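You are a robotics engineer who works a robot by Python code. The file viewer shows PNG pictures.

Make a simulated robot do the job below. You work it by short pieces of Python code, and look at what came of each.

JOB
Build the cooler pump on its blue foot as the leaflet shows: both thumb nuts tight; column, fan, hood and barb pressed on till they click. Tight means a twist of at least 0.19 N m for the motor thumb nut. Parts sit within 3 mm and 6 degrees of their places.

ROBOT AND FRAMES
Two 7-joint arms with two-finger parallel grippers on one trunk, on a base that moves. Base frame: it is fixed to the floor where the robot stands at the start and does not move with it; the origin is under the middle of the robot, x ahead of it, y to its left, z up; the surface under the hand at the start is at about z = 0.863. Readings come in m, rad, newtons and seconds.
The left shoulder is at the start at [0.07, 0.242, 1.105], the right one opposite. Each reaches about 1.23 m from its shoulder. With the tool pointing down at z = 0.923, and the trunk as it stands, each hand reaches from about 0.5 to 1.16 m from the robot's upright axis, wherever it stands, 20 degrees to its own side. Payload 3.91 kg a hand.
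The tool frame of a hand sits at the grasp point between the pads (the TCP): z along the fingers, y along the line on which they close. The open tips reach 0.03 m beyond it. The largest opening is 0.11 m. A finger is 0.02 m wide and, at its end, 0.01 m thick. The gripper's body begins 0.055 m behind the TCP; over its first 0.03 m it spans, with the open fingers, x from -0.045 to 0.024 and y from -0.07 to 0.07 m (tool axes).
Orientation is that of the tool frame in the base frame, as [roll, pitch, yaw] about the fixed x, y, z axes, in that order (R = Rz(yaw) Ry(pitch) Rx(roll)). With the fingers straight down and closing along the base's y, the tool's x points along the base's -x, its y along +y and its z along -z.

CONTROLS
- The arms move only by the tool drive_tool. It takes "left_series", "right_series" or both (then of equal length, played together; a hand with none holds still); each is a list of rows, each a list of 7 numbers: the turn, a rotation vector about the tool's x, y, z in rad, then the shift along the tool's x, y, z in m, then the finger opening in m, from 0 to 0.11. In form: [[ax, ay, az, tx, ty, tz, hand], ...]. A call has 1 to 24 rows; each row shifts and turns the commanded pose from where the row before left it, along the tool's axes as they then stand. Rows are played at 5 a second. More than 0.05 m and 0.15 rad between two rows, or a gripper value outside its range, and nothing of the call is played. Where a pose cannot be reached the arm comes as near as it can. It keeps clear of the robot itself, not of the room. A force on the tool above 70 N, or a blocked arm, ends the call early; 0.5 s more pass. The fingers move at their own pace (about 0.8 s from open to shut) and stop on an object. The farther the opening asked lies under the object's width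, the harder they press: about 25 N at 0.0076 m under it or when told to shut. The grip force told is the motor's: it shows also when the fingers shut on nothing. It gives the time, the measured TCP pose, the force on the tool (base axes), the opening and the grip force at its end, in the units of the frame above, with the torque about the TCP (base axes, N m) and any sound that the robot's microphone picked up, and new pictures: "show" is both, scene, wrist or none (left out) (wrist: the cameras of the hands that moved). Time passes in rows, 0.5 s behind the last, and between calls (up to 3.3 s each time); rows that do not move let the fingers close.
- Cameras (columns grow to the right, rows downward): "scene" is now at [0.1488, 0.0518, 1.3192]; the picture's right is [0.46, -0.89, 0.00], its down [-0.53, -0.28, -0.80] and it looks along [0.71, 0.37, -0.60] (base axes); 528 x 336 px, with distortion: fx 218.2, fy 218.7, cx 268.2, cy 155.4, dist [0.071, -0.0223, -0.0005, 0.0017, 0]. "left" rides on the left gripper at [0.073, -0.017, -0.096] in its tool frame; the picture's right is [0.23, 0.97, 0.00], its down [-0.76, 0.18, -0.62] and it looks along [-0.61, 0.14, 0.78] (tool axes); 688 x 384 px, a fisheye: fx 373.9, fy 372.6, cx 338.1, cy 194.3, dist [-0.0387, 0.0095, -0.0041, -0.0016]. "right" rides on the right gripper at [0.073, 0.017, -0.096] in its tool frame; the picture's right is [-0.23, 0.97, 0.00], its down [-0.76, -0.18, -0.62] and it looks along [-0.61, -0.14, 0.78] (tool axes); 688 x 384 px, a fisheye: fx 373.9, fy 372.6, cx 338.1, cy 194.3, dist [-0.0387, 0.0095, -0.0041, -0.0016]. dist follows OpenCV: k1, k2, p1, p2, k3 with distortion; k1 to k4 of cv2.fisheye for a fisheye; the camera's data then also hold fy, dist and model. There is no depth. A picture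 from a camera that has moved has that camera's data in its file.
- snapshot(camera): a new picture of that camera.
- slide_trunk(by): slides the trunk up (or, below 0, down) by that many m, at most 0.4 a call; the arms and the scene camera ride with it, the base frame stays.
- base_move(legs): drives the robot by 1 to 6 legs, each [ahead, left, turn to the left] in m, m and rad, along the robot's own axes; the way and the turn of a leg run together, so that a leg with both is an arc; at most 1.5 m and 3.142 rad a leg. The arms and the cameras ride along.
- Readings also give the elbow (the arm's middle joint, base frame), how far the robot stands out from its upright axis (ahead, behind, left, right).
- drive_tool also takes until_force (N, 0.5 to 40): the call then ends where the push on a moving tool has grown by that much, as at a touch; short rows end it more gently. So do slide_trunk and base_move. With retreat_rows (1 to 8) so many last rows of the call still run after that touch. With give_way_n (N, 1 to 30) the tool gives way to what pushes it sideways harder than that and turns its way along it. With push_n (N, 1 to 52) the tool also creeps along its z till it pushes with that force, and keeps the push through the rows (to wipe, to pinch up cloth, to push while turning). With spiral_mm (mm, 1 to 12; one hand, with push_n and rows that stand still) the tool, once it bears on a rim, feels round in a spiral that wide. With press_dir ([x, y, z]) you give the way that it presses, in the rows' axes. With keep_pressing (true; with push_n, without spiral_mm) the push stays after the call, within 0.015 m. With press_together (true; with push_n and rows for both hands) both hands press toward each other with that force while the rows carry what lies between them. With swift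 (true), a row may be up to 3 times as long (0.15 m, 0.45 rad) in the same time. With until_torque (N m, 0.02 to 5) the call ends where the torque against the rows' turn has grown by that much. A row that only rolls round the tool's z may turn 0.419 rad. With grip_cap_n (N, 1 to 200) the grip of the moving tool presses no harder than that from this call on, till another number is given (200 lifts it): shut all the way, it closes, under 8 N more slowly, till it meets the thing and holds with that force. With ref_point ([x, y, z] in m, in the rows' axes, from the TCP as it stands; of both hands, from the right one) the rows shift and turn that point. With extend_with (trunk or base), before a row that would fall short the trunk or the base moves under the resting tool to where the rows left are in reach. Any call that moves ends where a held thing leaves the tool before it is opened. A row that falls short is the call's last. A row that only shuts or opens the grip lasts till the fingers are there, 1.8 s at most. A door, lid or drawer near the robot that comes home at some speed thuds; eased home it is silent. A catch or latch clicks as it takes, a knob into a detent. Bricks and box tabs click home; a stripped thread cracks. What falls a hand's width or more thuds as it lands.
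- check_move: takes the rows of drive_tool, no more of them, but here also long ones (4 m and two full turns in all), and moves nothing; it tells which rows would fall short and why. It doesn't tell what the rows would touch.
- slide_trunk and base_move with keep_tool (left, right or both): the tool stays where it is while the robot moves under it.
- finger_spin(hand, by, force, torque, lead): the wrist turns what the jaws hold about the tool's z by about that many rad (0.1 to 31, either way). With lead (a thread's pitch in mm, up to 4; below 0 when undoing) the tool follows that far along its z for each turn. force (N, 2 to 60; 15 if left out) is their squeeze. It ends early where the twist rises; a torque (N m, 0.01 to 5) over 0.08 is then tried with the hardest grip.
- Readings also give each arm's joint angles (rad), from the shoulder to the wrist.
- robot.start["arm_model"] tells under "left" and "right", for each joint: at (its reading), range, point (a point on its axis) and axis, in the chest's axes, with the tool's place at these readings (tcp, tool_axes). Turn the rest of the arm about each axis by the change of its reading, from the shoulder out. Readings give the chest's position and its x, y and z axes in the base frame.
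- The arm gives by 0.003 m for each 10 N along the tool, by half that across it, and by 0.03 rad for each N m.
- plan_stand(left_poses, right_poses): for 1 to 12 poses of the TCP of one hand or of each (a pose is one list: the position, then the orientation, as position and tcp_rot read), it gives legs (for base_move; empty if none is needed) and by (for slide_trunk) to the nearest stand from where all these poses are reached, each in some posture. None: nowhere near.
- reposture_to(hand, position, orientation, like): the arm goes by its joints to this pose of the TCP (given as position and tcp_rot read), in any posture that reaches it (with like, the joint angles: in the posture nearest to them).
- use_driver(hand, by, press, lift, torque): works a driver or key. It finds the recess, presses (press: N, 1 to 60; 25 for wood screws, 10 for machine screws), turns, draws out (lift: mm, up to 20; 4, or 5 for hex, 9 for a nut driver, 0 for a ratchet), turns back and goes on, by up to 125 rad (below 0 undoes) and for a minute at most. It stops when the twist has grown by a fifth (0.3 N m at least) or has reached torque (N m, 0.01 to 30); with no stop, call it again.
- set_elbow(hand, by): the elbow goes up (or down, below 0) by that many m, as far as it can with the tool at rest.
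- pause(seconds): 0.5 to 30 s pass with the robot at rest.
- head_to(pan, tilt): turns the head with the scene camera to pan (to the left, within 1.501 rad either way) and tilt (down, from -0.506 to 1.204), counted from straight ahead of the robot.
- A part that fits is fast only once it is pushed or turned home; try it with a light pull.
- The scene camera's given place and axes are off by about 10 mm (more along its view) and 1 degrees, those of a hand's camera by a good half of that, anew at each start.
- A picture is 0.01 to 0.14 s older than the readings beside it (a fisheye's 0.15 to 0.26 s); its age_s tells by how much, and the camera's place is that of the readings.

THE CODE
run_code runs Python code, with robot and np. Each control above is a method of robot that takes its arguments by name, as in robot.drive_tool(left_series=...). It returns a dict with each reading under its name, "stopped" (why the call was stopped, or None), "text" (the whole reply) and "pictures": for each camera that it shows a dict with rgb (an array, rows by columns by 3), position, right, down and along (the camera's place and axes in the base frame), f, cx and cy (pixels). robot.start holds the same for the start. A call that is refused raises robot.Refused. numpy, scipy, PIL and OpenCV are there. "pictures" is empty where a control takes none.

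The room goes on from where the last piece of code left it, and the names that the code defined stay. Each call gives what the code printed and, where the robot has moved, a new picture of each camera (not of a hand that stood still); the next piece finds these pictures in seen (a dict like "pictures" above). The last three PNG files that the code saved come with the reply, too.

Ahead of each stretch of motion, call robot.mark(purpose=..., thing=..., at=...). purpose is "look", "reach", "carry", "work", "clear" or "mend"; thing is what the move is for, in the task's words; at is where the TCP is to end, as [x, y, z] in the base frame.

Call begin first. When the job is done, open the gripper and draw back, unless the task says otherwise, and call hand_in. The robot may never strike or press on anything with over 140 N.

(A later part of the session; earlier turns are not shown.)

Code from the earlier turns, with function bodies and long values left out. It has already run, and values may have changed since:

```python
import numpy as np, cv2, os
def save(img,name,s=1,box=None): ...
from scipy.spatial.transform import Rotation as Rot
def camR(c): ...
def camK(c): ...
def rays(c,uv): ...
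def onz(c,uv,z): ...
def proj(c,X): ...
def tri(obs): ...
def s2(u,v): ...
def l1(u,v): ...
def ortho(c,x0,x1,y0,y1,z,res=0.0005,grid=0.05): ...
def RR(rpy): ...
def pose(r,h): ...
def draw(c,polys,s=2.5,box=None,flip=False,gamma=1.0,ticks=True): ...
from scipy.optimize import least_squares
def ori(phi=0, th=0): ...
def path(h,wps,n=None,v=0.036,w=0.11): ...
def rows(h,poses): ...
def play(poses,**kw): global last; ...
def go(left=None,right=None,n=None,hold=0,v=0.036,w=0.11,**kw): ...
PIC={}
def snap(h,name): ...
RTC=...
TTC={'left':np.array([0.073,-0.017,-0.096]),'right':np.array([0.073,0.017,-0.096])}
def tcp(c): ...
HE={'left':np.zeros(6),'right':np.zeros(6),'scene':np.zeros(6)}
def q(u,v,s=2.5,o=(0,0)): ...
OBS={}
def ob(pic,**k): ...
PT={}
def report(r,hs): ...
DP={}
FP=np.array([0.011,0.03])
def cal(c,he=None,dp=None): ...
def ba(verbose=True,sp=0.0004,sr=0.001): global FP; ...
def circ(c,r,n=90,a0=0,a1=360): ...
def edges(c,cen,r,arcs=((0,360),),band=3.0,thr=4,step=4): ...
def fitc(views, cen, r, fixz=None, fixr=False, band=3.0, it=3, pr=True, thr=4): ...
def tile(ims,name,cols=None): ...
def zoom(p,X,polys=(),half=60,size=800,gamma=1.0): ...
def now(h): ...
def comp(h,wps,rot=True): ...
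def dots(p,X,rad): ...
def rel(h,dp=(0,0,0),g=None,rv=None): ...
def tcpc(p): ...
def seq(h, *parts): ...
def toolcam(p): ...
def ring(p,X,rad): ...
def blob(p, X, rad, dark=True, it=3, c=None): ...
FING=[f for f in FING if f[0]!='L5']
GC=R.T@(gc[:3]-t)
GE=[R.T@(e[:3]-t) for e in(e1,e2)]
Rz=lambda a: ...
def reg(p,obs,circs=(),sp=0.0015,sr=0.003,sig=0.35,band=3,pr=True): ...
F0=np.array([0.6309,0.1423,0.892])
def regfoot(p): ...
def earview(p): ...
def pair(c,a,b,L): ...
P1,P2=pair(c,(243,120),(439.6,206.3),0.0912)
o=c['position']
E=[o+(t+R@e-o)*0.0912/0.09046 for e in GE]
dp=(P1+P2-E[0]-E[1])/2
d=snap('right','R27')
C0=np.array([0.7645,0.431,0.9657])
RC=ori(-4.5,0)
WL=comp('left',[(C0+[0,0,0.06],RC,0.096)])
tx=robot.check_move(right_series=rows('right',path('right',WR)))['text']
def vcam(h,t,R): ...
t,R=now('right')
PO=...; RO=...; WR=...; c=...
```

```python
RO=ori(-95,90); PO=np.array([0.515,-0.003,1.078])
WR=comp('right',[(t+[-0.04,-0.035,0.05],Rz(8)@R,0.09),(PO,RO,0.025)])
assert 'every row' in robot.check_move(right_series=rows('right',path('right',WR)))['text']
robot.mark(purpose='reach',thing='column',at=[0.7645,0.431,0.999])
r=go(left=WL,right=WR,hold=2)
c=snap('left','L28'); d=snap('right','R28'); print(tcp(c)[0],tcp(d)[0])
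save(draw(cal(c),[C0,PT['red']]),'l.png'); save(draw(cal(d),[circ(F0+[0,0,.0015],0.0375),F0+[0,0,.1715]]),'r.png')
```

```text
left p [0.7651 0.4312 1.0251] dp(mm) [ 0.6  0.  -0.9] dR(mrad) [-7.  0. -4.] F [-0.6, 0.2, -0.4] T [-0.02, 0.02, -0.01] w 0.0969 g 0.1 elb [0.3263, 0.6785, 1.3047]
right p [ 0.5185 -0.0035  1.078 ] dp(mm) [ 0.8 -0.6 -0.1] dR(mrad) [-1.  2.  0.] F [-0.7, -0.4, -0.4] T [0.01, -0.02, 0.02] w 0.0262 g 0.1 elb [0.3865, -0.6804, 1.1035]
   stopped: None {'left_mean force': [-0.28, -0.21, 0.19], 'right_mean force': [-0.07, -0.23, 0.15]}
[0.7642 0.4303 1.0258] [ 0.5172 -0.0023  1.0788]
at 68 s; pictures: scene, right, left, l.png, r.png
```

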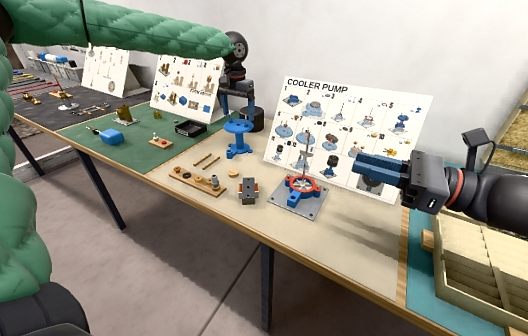

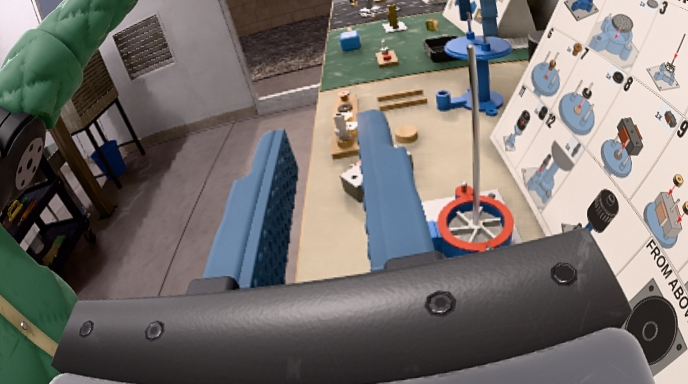

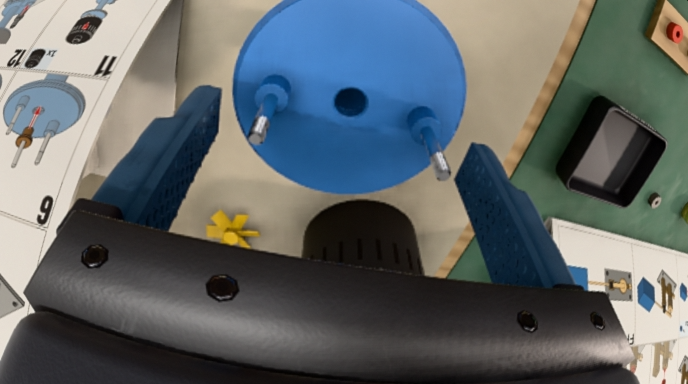

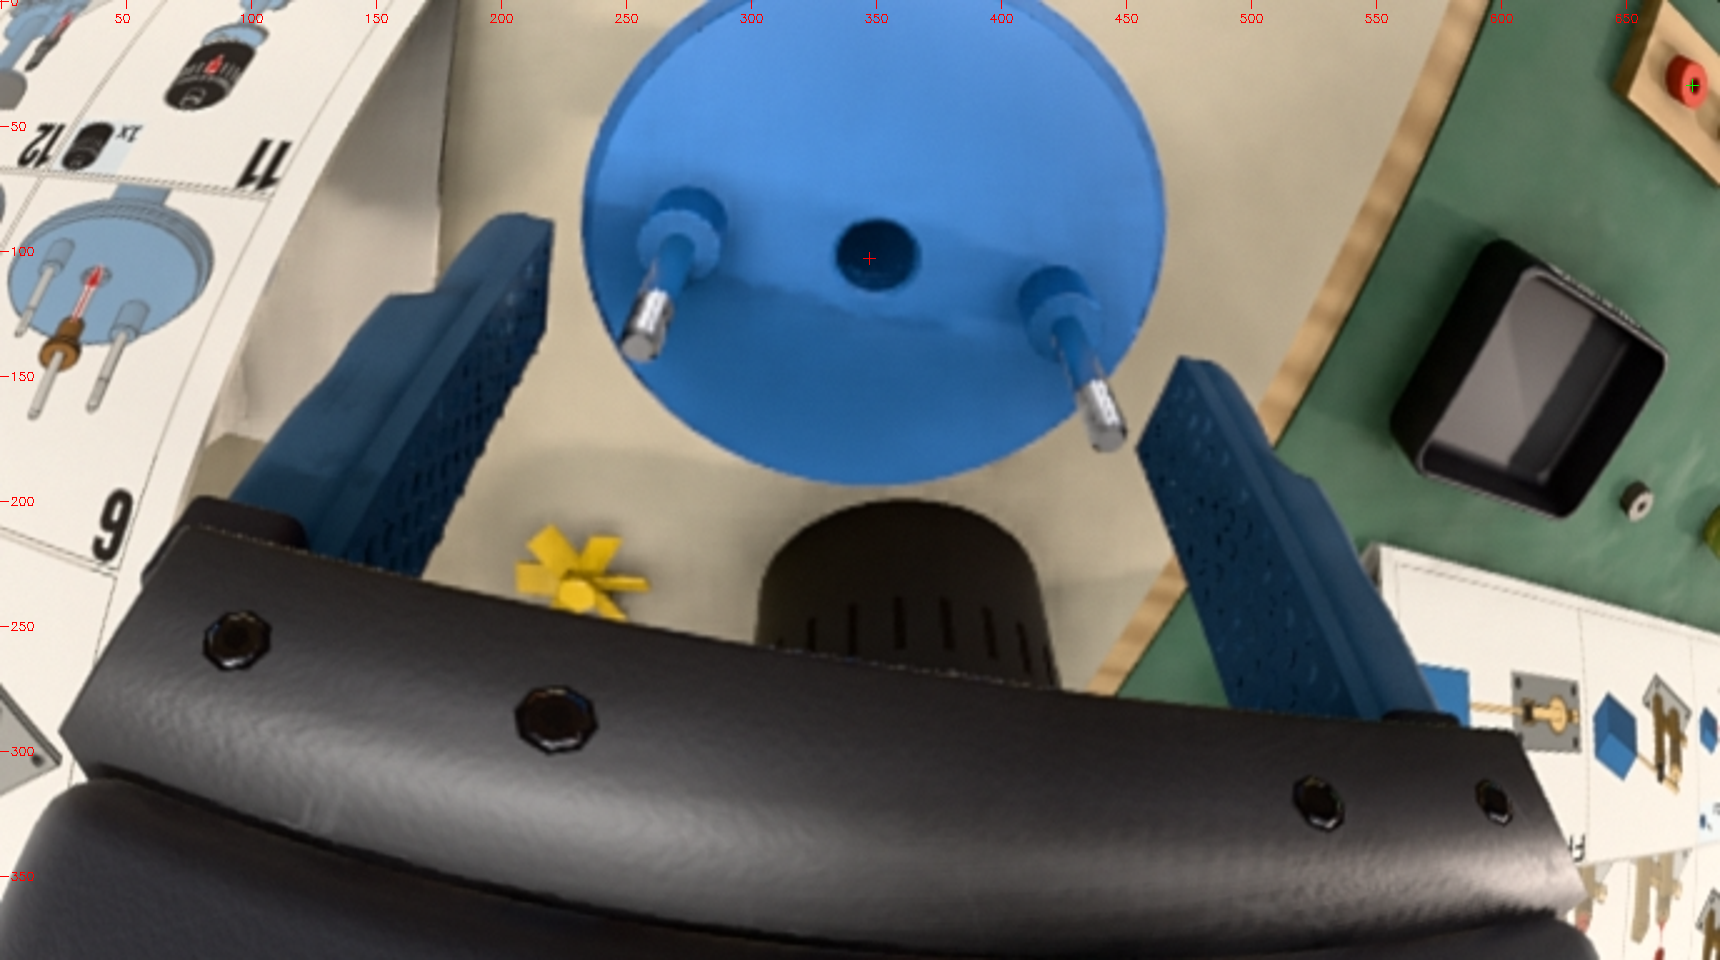

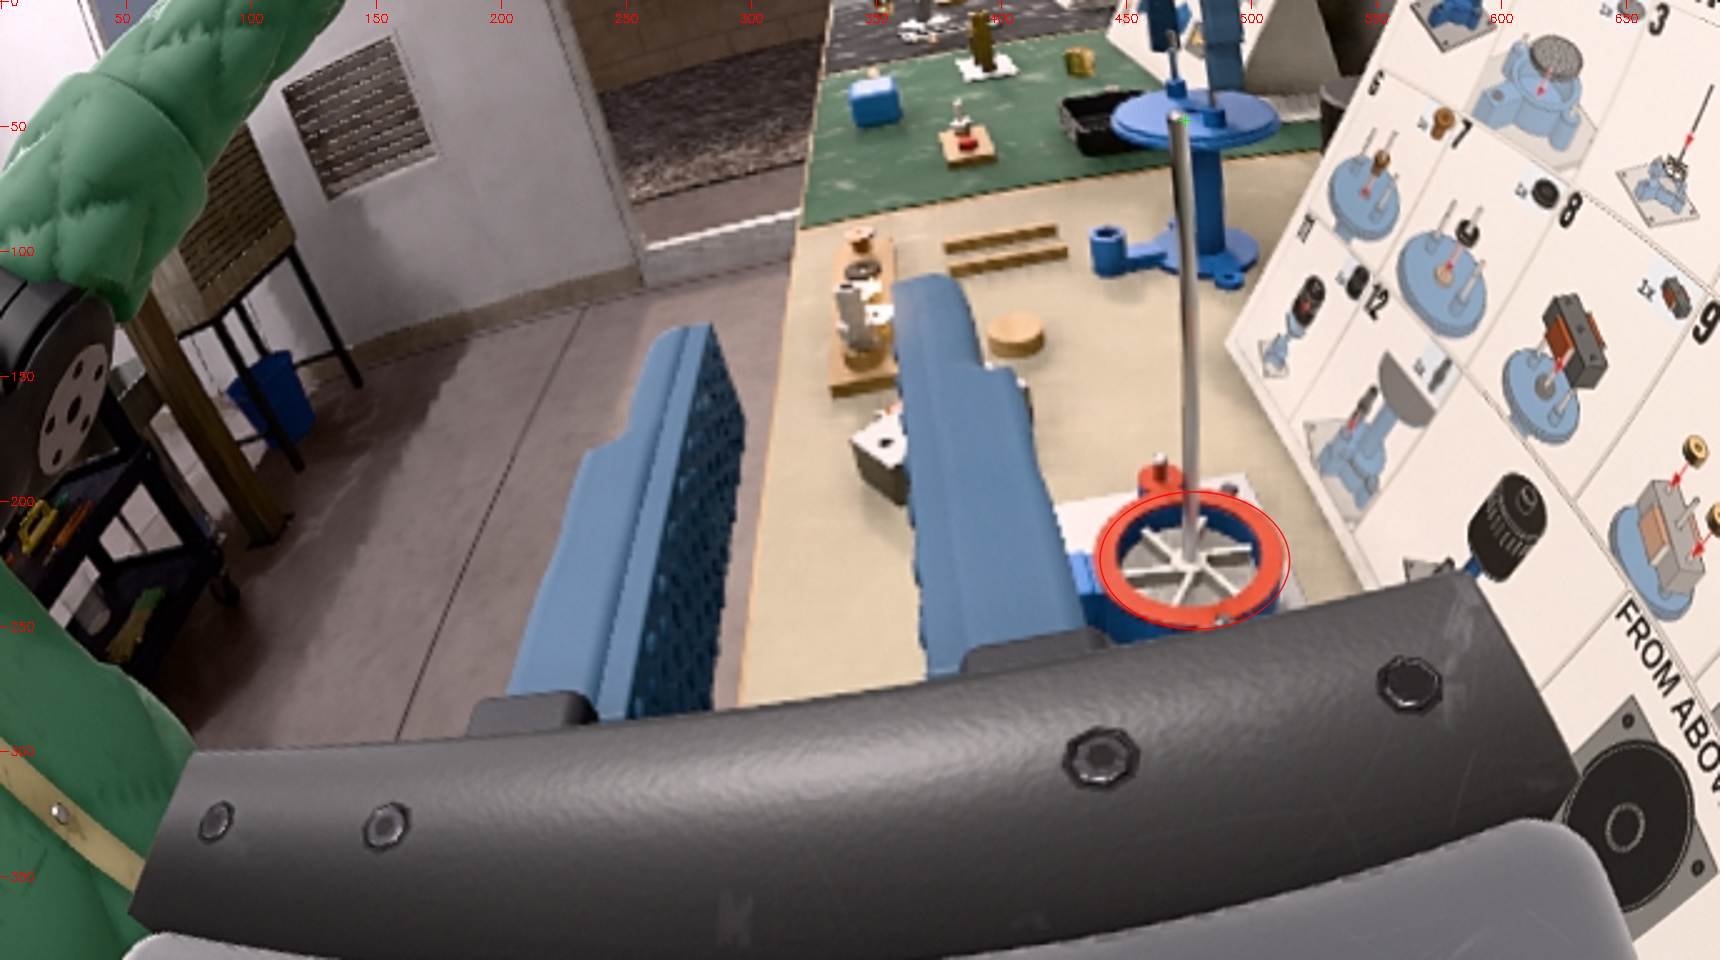

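```python
ob('L28',col_hole=q(878,256),red=q(1696,85),studR=q(639,349),studL=q(1110,439),fan=q(576,596),grey=q(1639,503))
ob('L15',grey=q(1491,454)); ob('L2',grey=q(1187,665)); ob('L1',grey=q(917,541))
ob('R28',pinL=q(1160,458),pinR=q(1221,620),pl_FL=q(1230,488),pl_cFL=q(1247,474),col_sock=q(1106,232),col_earR=q(1230,276),leafL=q(1226,344),bush=q(860,232),barb=q(847,288),mot_near=q(885,443),studL=q(1172,33))
FING+=[('L28',q(554,222),1,-1),('L28',q(546,330),-1,-1),('L28',q(1179,356),1,1),('L28',q(1136,449),-1,1),
 ('L10',q(743,253),1,-1),('L10',q(1014,315),1,1),('L10',q(977,416),-1,1),('L11',q(669,421,4,(150,0)),1,-1),('L11',q(953,483,4,(150,0)),1,1),('L11',q(895,655,4,(150,0)),-1,1),
 ('R28',q(711,323),1,-1),('R28',q(747,424),-1,-1),('R28',q(895,283),1,1),('R21',q(311,372,4,(150,50)),1,-1),('R21',q(1079,208,4,(150,50)),1,1)]
FP=np.r_[FP[:2],0.0]; ANCH={n:PT[n].copy() for n in('pl_FL','pl_FR','pl_NL','pl_NR')}
OBS['pl_FR'].pop('R22',None)
def ba(verbose=True,sp=0.001,sr=0.0022):
    global FP
    names=[n for n in OBS if len(OBS[n])>1]
    pics=sorted({p for n in names for p in OBS[n]}); k0=21+6*len(pics)
    x0=np.r_[HE['left'],HE['right'],HE['scene'],FP,np.concatenate([DP.get(p,np.zeros(6)) for p in pics]),np.concatenate([tri([(cal(p),uv) for p,uv in OBS[n].items()])[0] for n in names])]
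    idx={p:[i for i,n in enumerate(names) if p in OBS[n]] for p in pics}; UV={p:np.array([OBS[names[i]][p] for i in idx[p]]) for p in pics}
    fp=sorted({a[0] for a in FING}); T={p:tcp(PIC[p]) for p in fp}
    def f(x,lab=None):
        he={'left':x[:6],'right':x[6:12],'scene':x[12:18]}; dp={p:x[21+6*i:27+6*i] for i,p in enumerate(pics)}; res=[]; X=x[k0:].reshape(-1,3)
        for p in pics:
            e=proj(cal(p,he,dp),X[idx[p]])-UV[p]; res.append(e.ravel()/0.35)
            if lab is not None: lab+=[(names[i],p,np.round(a,1)) for i,a in zip(idx[p],e)]
            res.append(dp[p]/np.array([sp]*3+[sr]*3))
        for p in fp:
            t,R=T[p]; F=[a for a in FING if a[0]==p]
            e=proj(cal(p,he,{}),t+np.array([[sx*x[18],sy*(PIC[p]['w']/2+x[20]),x[19]] for _,_,sx,sy in F])@R.T)-np.array([a[1] for a in F]); res.append(e.ravel()/0.8)
            if lab is not None: lab+=[('fing',p,np.round(a,1)) for a in e]
        sg=np.array([.005]*3+[.012]*3)
        res+= [x[:6]/sg,x[6:12]/sg,x[12:18]/sg/3,(x[18:21]-[.01,.031,0])/[.002,.002,.002],np.mean([X[names.index(n)]-ANCH[n] for n in ANCH],0)/1e-4]
        return np.concatenate(res)
    s=least_squares(f,x0,loss='soft_l1',f_scale=2,x_scale=0.001,max_nfev=15); x=s.x
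    HE.update(left=x[:6],right=x[6:12],scene=x[12:18]); FP=x[18:21]
    for i,p in enumerate(pics): DP[p]=x[21+6*i:27+6*i]
    for i,n in enumerate(names): PT[n]=x[k0+3*i:k0+3+3*i]
    lab=[]; f(x,lab)
    print(HE,FP); print('cost',s.cost)
    if verbose:
        for p in pics: print(p,np.round(DP[p]*1e3,1))
        for n in names+['fing']:
            if not n.startswith('sd'): print(n,PT.get(n),[(p,list(map(float,e))) for a,p,e in lab if a==n and np.abs(e).max()>0.7])
import time; t0=time.time(); ba(); print(time.time()-t0)
t,R=tcpc('L28'); print(t,Rot.from_matrix(R@RC.T).as_rotvec(),np.degrees(np.arctan2(*(PT['studL']-PT['studR'])[[1,0]])),np.linalg.norm(PT['studL']-PT['studR']),np.degrees(np.arctan2(*(PT['col_earL']-PT['col_earR'])[[1,0]])))
fitc(['L28','L15'],PT['col_hole'],0.007);
```

```text
{'left': array([-0.0063, -0.0013,  0.0033,  0.0009, -0.0039, -0.0031]), 'right': array([-0.0023,  0.0029,  0.0024, -0.0023,  0.0105,  0.002 ]), 'scene': array([-0.0022,  0.0179, -0.0059, -0.0276,  0.0123, -0.0081])} [0.0095 0.0309 0.0009]
cost 169.29286340485334
L1 [-0.7  0.4  0.8 -0.7 -0.5  0.8]
L10 [-0.3  0.7 -0.1 -0.1  0.2  2. ]
L12 [-0.3 -0.1  0.3  0.8  0.9 -0.9]
L15 [-0.3  0.8  0.1 -1.2  1.9 -0.9]
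L2 [ 0.4  1.2 -1.2 -0.3  1.1  0.1]
L28 [ 0.9 -1.3 -0.6  1.1 -2.5  0.6]
L3 [ 0.9 -0.5  0.1  1.6 -1.8  1. ]
L4 [-0.1  0.   2.9  0.6 -0.5 -0.8]
L5 [ 1.7 -0.2 -1.7 -0.2 -1.4 -2.2]
L6 [-0.2 -1.  -0.6 -0.4  1.9 -2.6]
R1 [ 0.7  0.9 -1.1  1.9 -1.  -5.4]
R15 [ 0.6  0.3 -0.2  0.3 -0.4 -1.6]
R2 [ 0.8  1.2 -1.4  0.6 -0.1  2.6]
R22 [-0.4 -0.1  0.5 -1.1 -0.4  1.2]
R23 [ 0.6 -1.3  0.4 -1.1 -2.4  4.2]
R28 [ 1.8 -0.8 -0.9 -1.1  0.2  1.1]
R3 [ 0.8 -1.4  0.2 -0.5 -0.9 -1.7]
S2 [ 0.  0.  0.  0. -0.  0.]
shaft_top [0.6168 0.5499 1.0474] []
str_c [0.615  0.3717 0.8775] []
col_hole [0.764  0.4312 0.9666] []
col_sock [0.6971 0.4361 0.8893] [('R22', [0.0, -1.1]), ('R23', [-0.9, 0.7])]
col_earR [0.7616 0.3845 0.8682] [('R22', [-1.0, 1.7])]
mot_far [0.586  0.2983 0.8878] []
leafL [0.7237 0.3128 0.8676] []
red [0.6607 0.7097 0.8798] [('L4', [-0.3, 0.8])]
pl_FL [0.6729 0.1958 0.8693] [('R28', [-0.3, 0.8])]
studR [0.763  0.3972 1.01  ] []
pl_NL [0.56   0.2079 0.8686] []
pl_NR [0.5483 0.0929 0.8687] []
pl_FR [0.6605 0.0811 0.8696] []
mot_c [0.5561 0.2824 0.8876] []
foot_out [0.5638 0.1496 0.8945] []
pinR [0.6262 0.0966 0.9039] [('L2', [-0.6, 0.9]), ('R28', [0.8, 0.3])]
pinL [0.6362 0.1883 0.904 ] []
barb [0.525  0.3735 0.9214] []
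nut1 [0.5379 0.404  0.8844] []
nut2 [0.5336 0.4427 0.8836] []
sling [0.5377 0.4929 0.8744] []
bush [0.5419 0.5331 0.8856] []
gas_N [0.5417 0.0005 0.8636] []
gas_F [ 0.6171 -0.0498  0.8644] []
leafR [ 0.6807 -0.1027  0.8667] []
col_earL [0.7683 0.4777 0.8678] []
pl_cFL [0.685  0.2065 0.868 ] [('L3', [0.8, -0.1]), ('L6', [-1.7, -0.1]), ('R2', [-0.4, -1.2]), ('R28', [-1.5, -0.9])]
mot_c1 [0.6026 0.2876 0.8881] []
bd_c [0.5644 0.5496 0.872 ] [('L3', [0.8, -0.5])]
st1 [0.5933 0.4748 0.8699] []
st2 [0.5975 0.515  0.8713] [('L3', [-0.1, 1.1])]
mot_near [0.5259 0.2674 0.8867] []
pl_cNL [0.55   0.2209 0.867 ] []
pl_cFR [0.6753 0.0669 0.8601] []
studL [0.7676 0.4653 1.0097] []
fan [0.9568 0.3499 0.8751] []
hood [0.9473 0.4742 0.9675] []
grey [0.8439 0.8239 0.8685] []
fing None [('L1', [-0.1, 1.0]), ('L10', [0.9, -0.5]), ('L11', [0.1, -1.6]), ('L3', [-0.6, 1.7]), ('L3', [-1.1, -0.0]), ('R1', [0.3, 0.9]), ('R15', [-0.2, 0.8]), ('R28', [-0.6, -1.0]), ('R28', [-1.4, 0.4])]
7.077443599700928
[0.7654 0.4292 1.0255] [-0.0016  0.001  -0.0013] 86.17686989729515 0.06826683376535835 85.84695900674008
['L28', 'L15'] [764.41 431.31 965.25   7.29] n [87, 90] med 0.17
at 68 s; pictures: none, as the robot has not moved
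```

```python
RC=ori(-4.0,0); dp=np.array([0.7644,0.4313,0.9985])-t
r=play(seq('left',('m',[rel('left',dp,0.092,rv=Rot.from_matrix(RC@R.T).as_rotvec())],5),('h',1),('g',0.06),('h',1)),grip_cap_n=200)
c=snap('left','L29'); d=snap('right','R29'); DP['R29']=DP['R28']; print(tcp(c)[0])
save(draw(cal(c),[C0,PT['studL'],PT['studR']]),'l.png'); save(zoom('R29',C0-[0,0,.04],[],70,900),'r.png')
```

```text
left p [0.7627 0.4334 0.9992] dp(mm) [-0.8  0.1  0.1] dR(mrad) [-6. -3. -5.] F [-0.7, 0.0, 1.5] T [0.05, 0.01, 0.0] w 0.0813 g 25.2 elb [0.3327, 0.6773, 1.295]
   stopped: None {'left_mean force': [-0.27, 0.02, 0.93], 'right_mean force': [0.1, -0.08, 0.0]}
[0.7642 0.4321 0.9992]
at 71 s; pictures: scene, left, l.png, r.png
```

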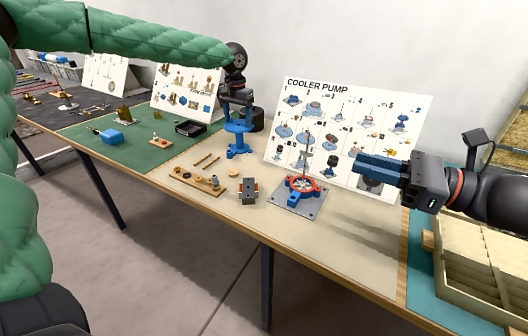

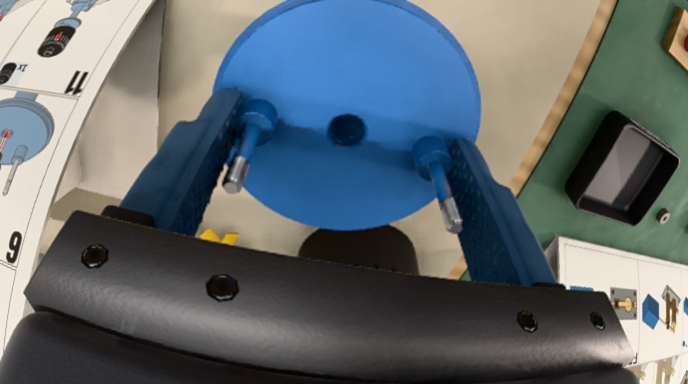

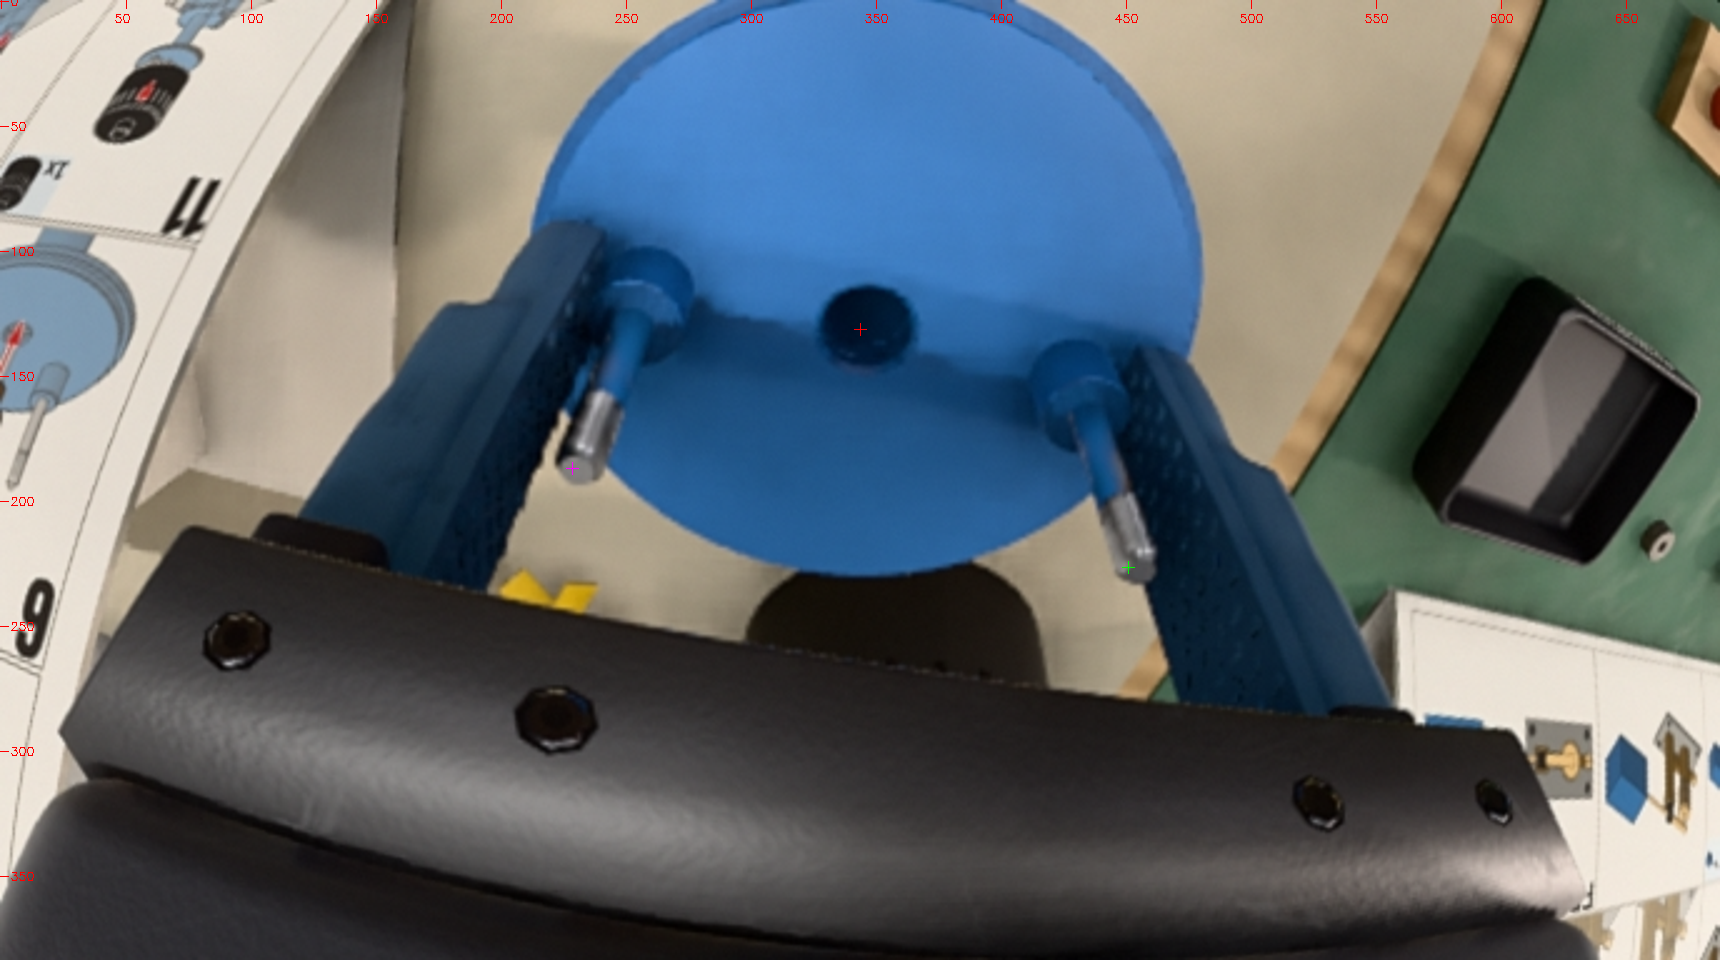

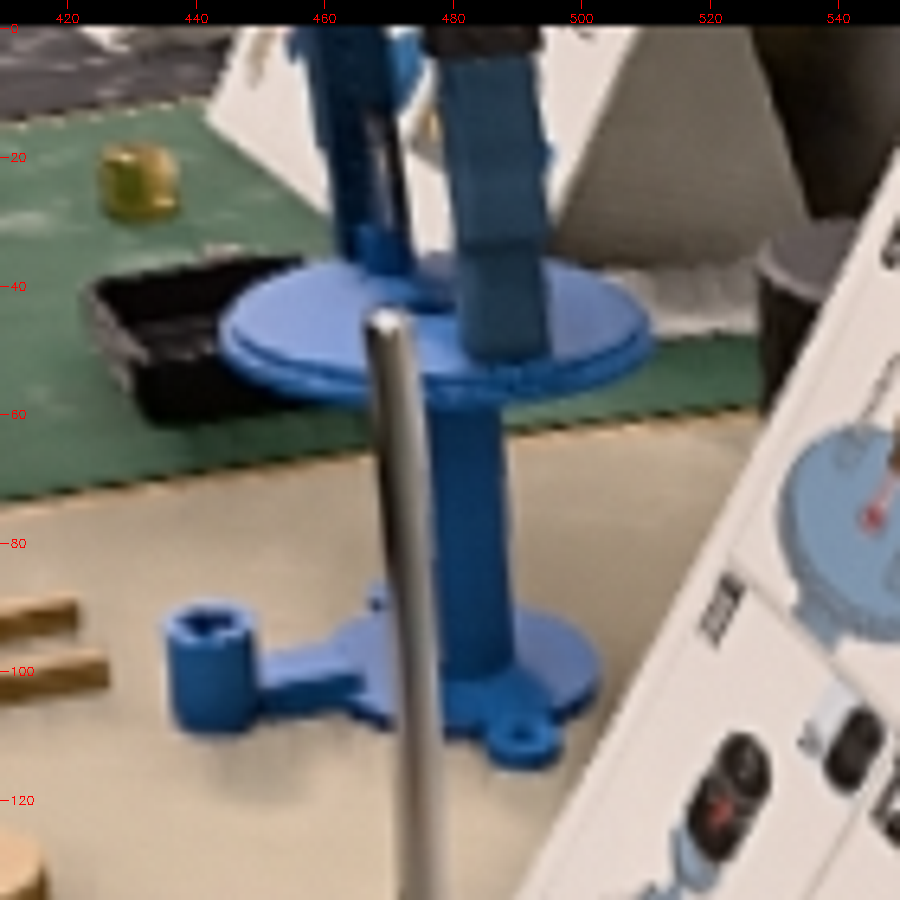

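```python
CH=np.array([0.7643,0.4313,0.966])
reg('L29',[(CH,q(868,327)),('studR',q(578,471)),('studL',q(1137,570)),('grey',q(1661,543))])
t,R=tcpc('L29'); print(t,Rot.from_matrix(R@RC.T).as_rotvec())
# column frame: origin at the centre of its underside, y along the studs
Rcol=Rz(-4.0); Ocol=np.array([0.7646,0.4312,0.863])
COL_R=R.T@Rcol; COL_O=R.T@(Ocol-t); print(COL_O)
RT=Rz(-6.2)@COL_R.T; pT=np.r_[F0[:2],1.0755]-RT@COL_O
robot.mark(purpose='carry',thing='column',at=[0.631,0.142,1.03])
W=comp('left',[([0.757,0.43,1.06],None,None),([0.68,0.33,1.19],RT,None),([0.642,0.22,1.222],RT,None),(pT,RT,None)])
assert 'every row' in robot.check_move(left_series=rows('left',path('left',W,None,0.028)))['text']
r=go(left=W,v=0.028,hold=2)
c=snap('left','L30'); d=snap('right','R30'); DP['R30']=DP['R28']; print(tcp(c)[0])
def colpolys(t,R):
    o=t+R@COL_O; M=R@COL_R
    return [o+circ([0,0,z],rr)@M.T for z,rr in((0,0.0377),)]+[o+circ([0,s*0.0456,0.005],0.0099)@M.T for s in(1,-1)]+[o]
save(draw(cal(c),[PT[n] for n in('mot_far','mot_c','bush','nut1','leafL','leafR')]),'l.png'); save(zoom('R30',F0+[0,0,.17],colpolys(*tcp(c)),110,1100),'r.png')
```

```text
reg L29 [ 0.  -0.7 -1.1 -0.8 -4.5 -1.8] [ 0.3  0.9 -0.3 -0.1  0.1 -0.4 -0.2  0. ] [] 
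[0.7647 0.4312 0.9984] [-0.0013 -0.007  -0.0014]
[0.0011 0.0001 0.1354]
left p [0.6292 0.1441 1.2083] dp(mm) [-1.1  0.6 -2.5] dR(mrad) [-5. -2. -3.] F [-0.1, 0.0, -1.9] T [0.02, 0.01, 0.01] w 0.0813 g 25.5 elb [0.3468, 0.5632, 1.4406]
   stopped: None {'left_mean force': [0.03, -0.09, -2.01], 'right_mean force': [0.0, 0.03, -0.03]}
[0.6282 0.1419 1.2103]
at 75 s; pictures: scene, right, left, l.png, r.png
```

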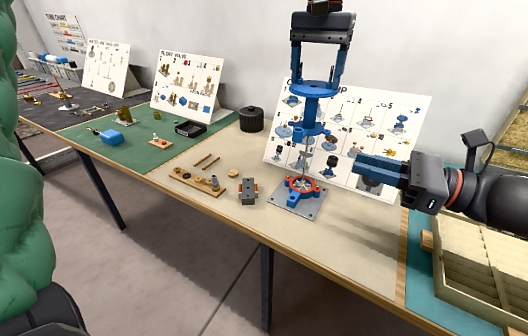

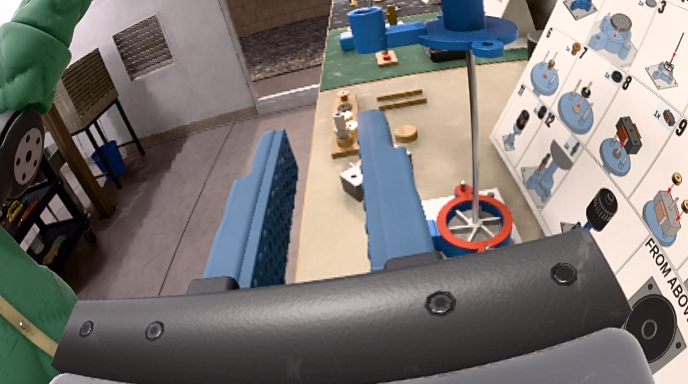

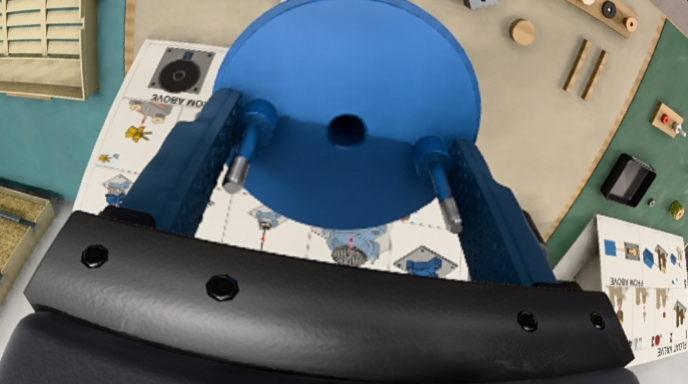

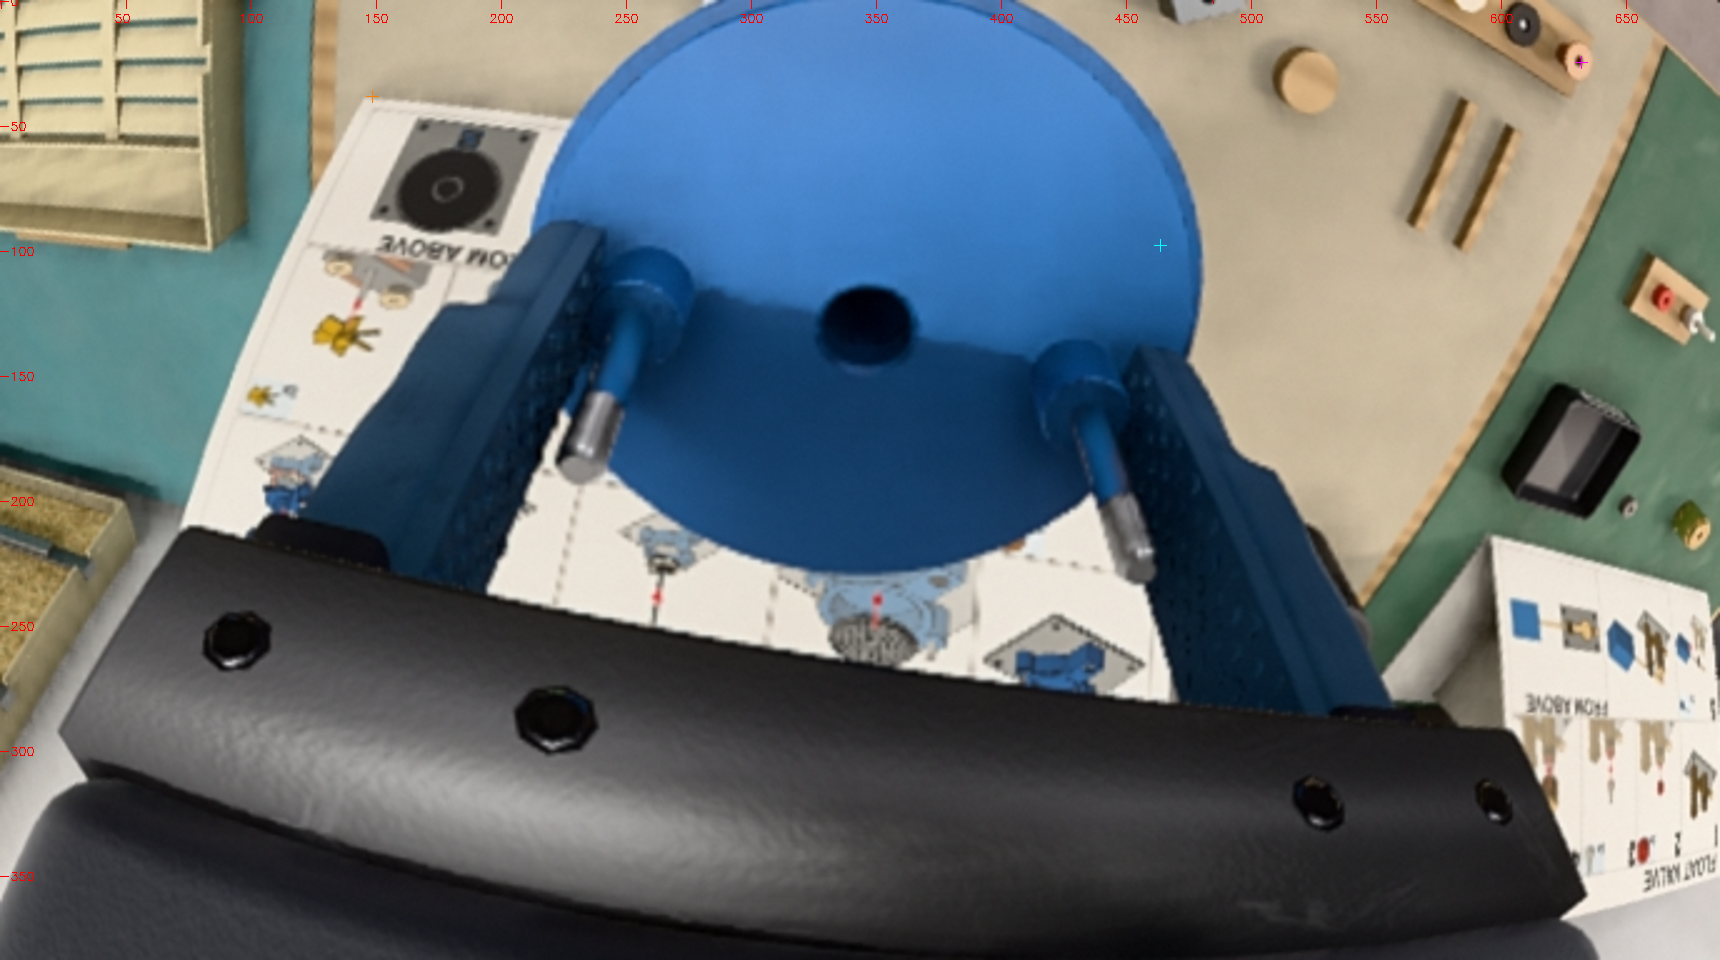

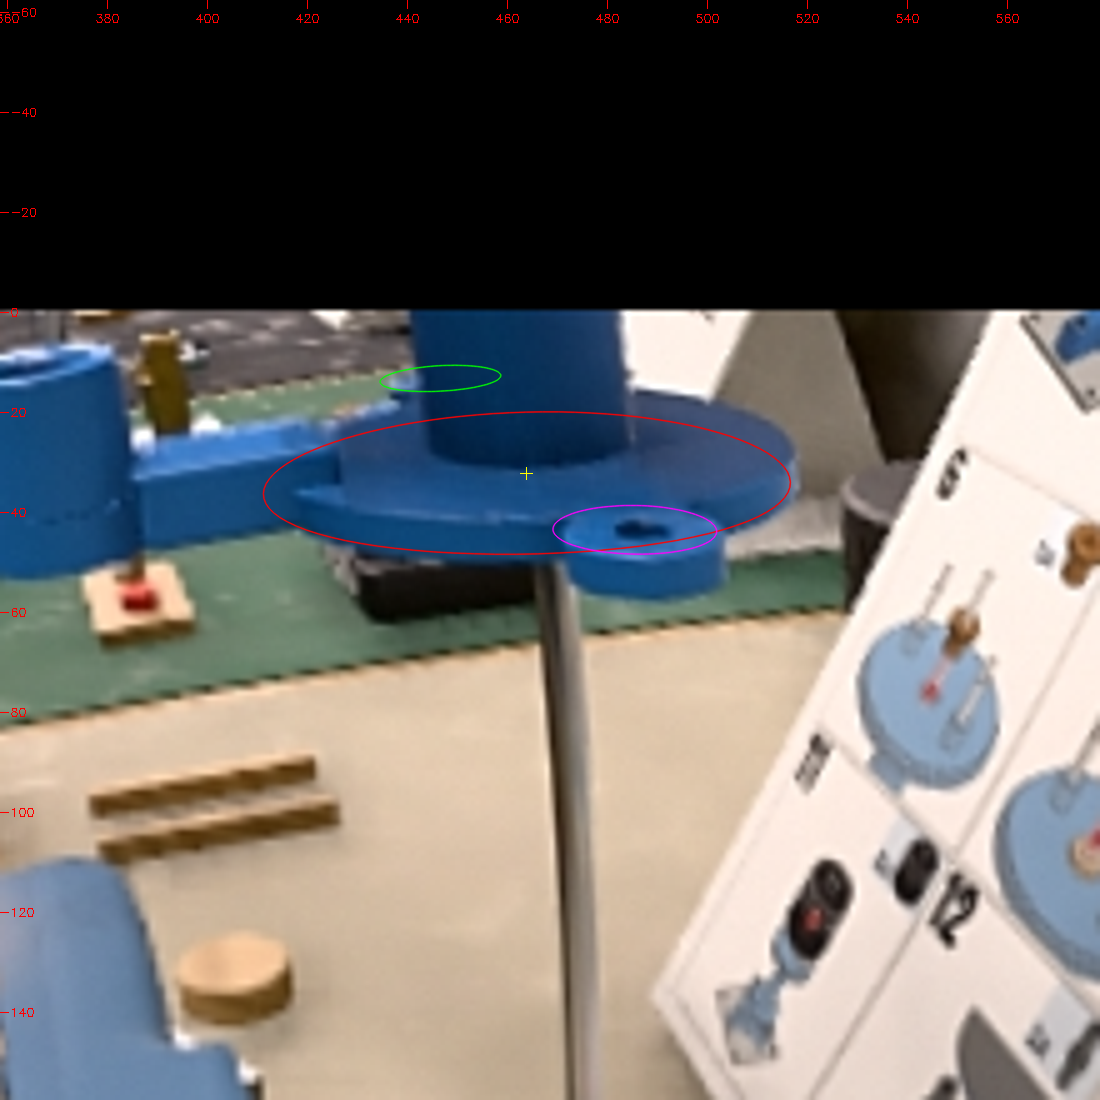

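```python
ST,e=tri([(cal('R22'),q(836,403)),(cal('R28'),(469.7,45.2))]); print('shaft top',ST,e)
reg('L30',[('leafR',q(365,99)),('bush',q(1578,61)),('sling',q(1523,24)),('red',q(1666,299)),('grey',q(1630,508)),('mot_c1',q(1175,24))])
t,R=tcpc('L30'); print('col bottom',t+R@COL_O,Rot.from_matrix(R@COL_R@Rz(6.2)).as_rotvec())
def track(p0,p1,uvs,half=9):
    a=cv2.cvtColor(PIC[p0]['rgb'],cv2.COLOR_RGB2GRAY).astype(np.float32); b=cv2.cvtColor(PIC[p1]['rgb'],cv2.COLOR_RGB2GRAY).astype(np.float32); o=[]
    for u,v in uvs:
        T=a[v-half:v+half+1,u-half:u+half+1]; S=b[v-half-5:v+half+6,u-half-5:u+half+6]
        m=cv2.matchTemplate(cv2.resize(S,None,fx=5,fy=5,interpolation=cv2.INTER_CUBIC),cv2.resize(T,None,fx=5,fy=5,interpolation=cv2.INTER_CUBIC),cv2.TM_CCOEFF_NORMED)
        _,mx,_,l=cv2.minMaxLoc(m); o.append((u+l[0]/5-5,v+l[1]/5-5,mx))
    return np.array(o)
RUV=[(342,150),(345,180),(383,102),(406,133),(350,42),(387,58),(432,205),(496,195),(492,137),(531,186),(572,228)]
RX=onz(cal('R28'),RUV,0.87); RX[-2:]=onz(cal('R28'),RUV[-2:],0.885)
def regR(p):
    o=track('R28',p,RUV); k=o[:,2]>0.93
    if k.sum()<3: k=o[:,2]>=np.sort(o[:,2])[-3]
    for key in('position','right','down','along'): PIC[p][key]=PIC['R28'][key]
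    s=least_squares(lambda e:np.r_[(proj(cal(p,None,{p:DP['R28']+e}),RX[k])-o[k,:2]).ravel()/0.2,e[:3]/0.0007,e[3:]/0.002],np.zeros(6),x_scale=1e-3,loss='soft_l1')
    DP[p]=DP['R28']+s.x; print('regR',p,k.sum(),np.round(s.x*1e3,1),np.round(np.abs(s.fun[:-6]).max()*0.2,2))
regR('R30'); c=cal('R30')
def lateral(c,X,uv):
    # offset of what is seen at uv from X, across the line of sight: (sideways to the right, up) in mm, and as a vector
    d=rays(c,uv)[0]; v=c['position']+d*np.dot(X-c['position'],d)-X; s=np.cross(d,[0,0,1.]); s/=np.linalg.norm(s)
    return np.round([v@s*1e3,v@np.cross(s,d)*1e3],2),np.round(s,2)
M=R@COL_R; o=t+R@COL_O
print('ear',lateral(c,o+M@[0,-0.0456,0.005],(487.2,43.2)),'tube',lateral(c,o+M@[0,0,0.008],(464.3,22)))
save(zoom('R30',F0+[0,0,.16],colpolys(t,R)+[ST],80,1100),'r.png')
```

```text
shaft top [0.6297 0.1424 1.0651] [np.float64(0.0003933645239585135), np.float64(0.0003933645239584422)]
reg L30 [-0.8  4.  -1.  -0.3  0.8 -2.1] [ 0.   0.1 -0.  -0.3 -0.3 -0.2 -0.1  0.4 -0.3  0.   1.  -0.1] [] 
col bottom [0.6267 0.1457 1.0739] [-0.0005  0.0036 -0.0018]
regR R30 8 [-0.2 -1.1 -0.  -0.1  0.6 -2.1] 0.39
ear (array([3.08, 0.31]), array([ 0.9 , -0.43,  0.  ])) tube (array([2.89, 0.04]), array([ 0.93, -0.38,  0.  ]))
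at 75 s; pictures: r.png
```

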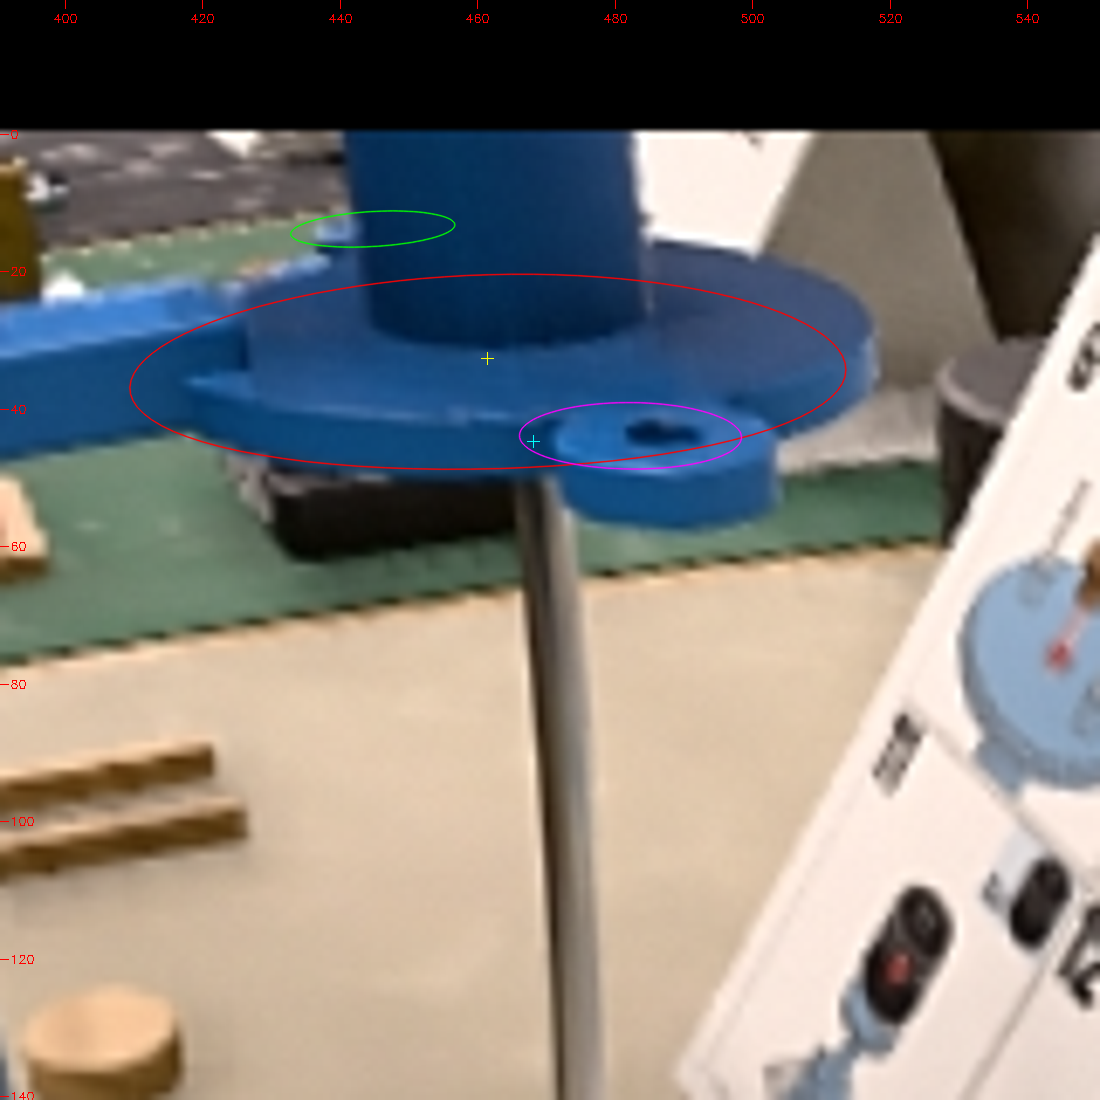

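```python
def snapavg(h,name,n=6):
    c=snap(h,name); c['rgb']=np.round(np.mean([c['rgb']]+[robot.snapshot(camera=h)['pictures'][h]['rgb'] for _ in range(n-1)],0)).astype(np.uint8); return c
s=snapavg('scene','S30'); cs=cal(s)
ax=np.array([[ST[0],ST[1],z] for z in np.linspace(0.89,1.18,30)])
sv=np.array([-0.19,0.98,0])
save(draw(cs,[ax,ax[19:]+sv*0.0145,ax[19:]-sv*0.0145,circ(F0+[0,0,.0015],0.0375),circ([ST[0],ST[1],1.174],0.053)],s=10,box=(270,70,350,205),gamma=0.8),'s.png')
```

```text
at 75 s; pictures: s.png
```

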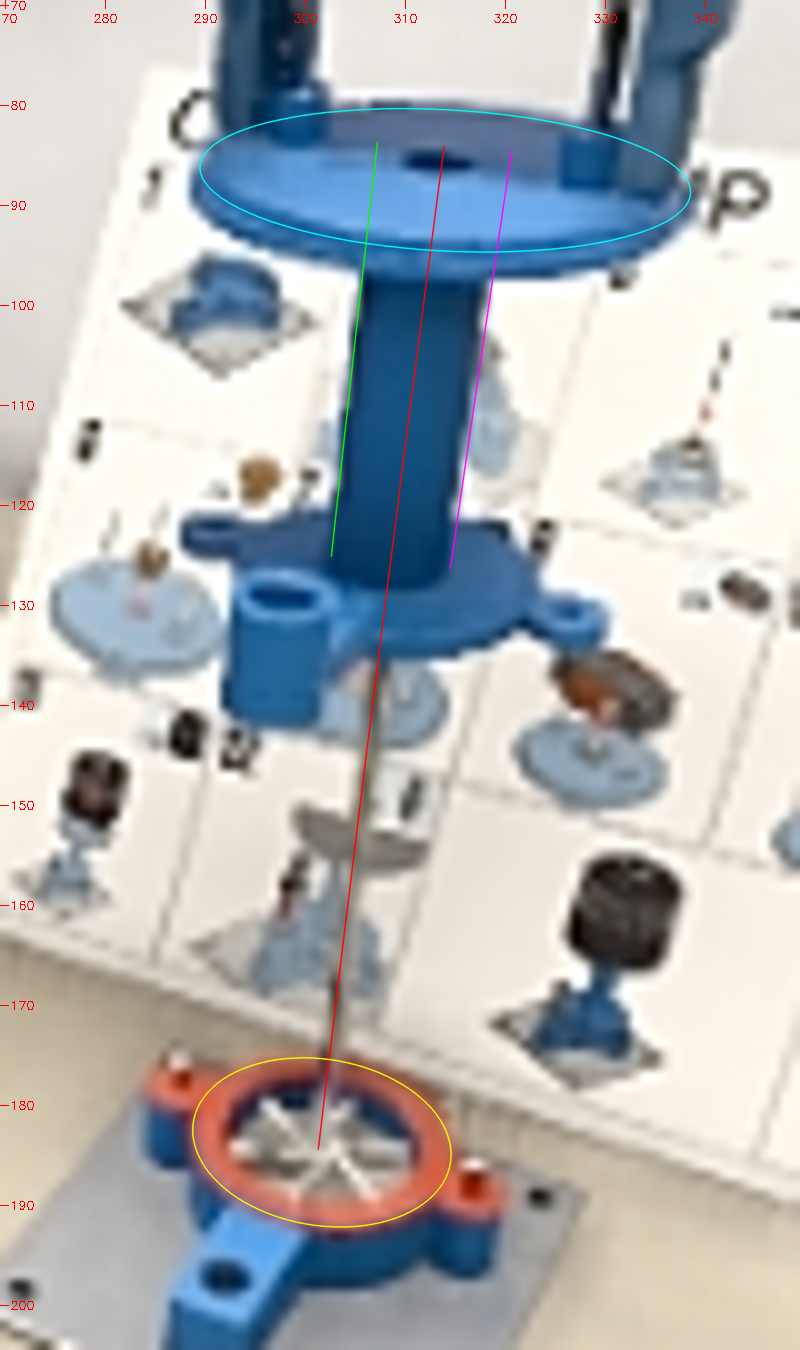

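```python
r=go(left=[rel('left',[0.0012,-0.0008,-0.005]),rel('left',[0.0012,-0.0008,-0.024])],n=7,until_force=3.5)
if not r['stopped']:
    r=go(left=[rel('left',[0.0005,0,-0.072])],n=12,until_force=3.5)
c=snap('left','L31'); d=snap('right','R31'); regR('R31'); print(tcp(c)[0]+tcp(c)[1]@COL_O)
save(zoom('R31',F0+[0,0,.09],colpolys(*tcp(c)),130,1100),'r.png')
```

```text
left p [0.6303 0.1439 1.1856] dp(mm) [-1.2  1.2 -1.2] dR(mrad) [-5. -2. -3.] F [-0.7, 1.0, -2.3] T [0.0, -0.05, 0.04] w 0.0813 g 25.1 elb [0.3529, 0.5673, 1.4359]
left p [0.6304 0.1442 1.1136] dp(mm) [-1.6  1.5 -1.2] dR(mrad) [-7. -2. -3.] F [0.0, 0.4, -2.9] T [-0.02, -0.04, -0.02] w 0.0813 g 25.1 elb [0.3697, 0.5677, 1.4157]
regR R31 8 [ 0.  -1.6 -0.2  0.6  0.2 -0.6] 0.45
[0.6292 0.1455 0.9787]
at 81 s; pictures: scene, left, r.png
```

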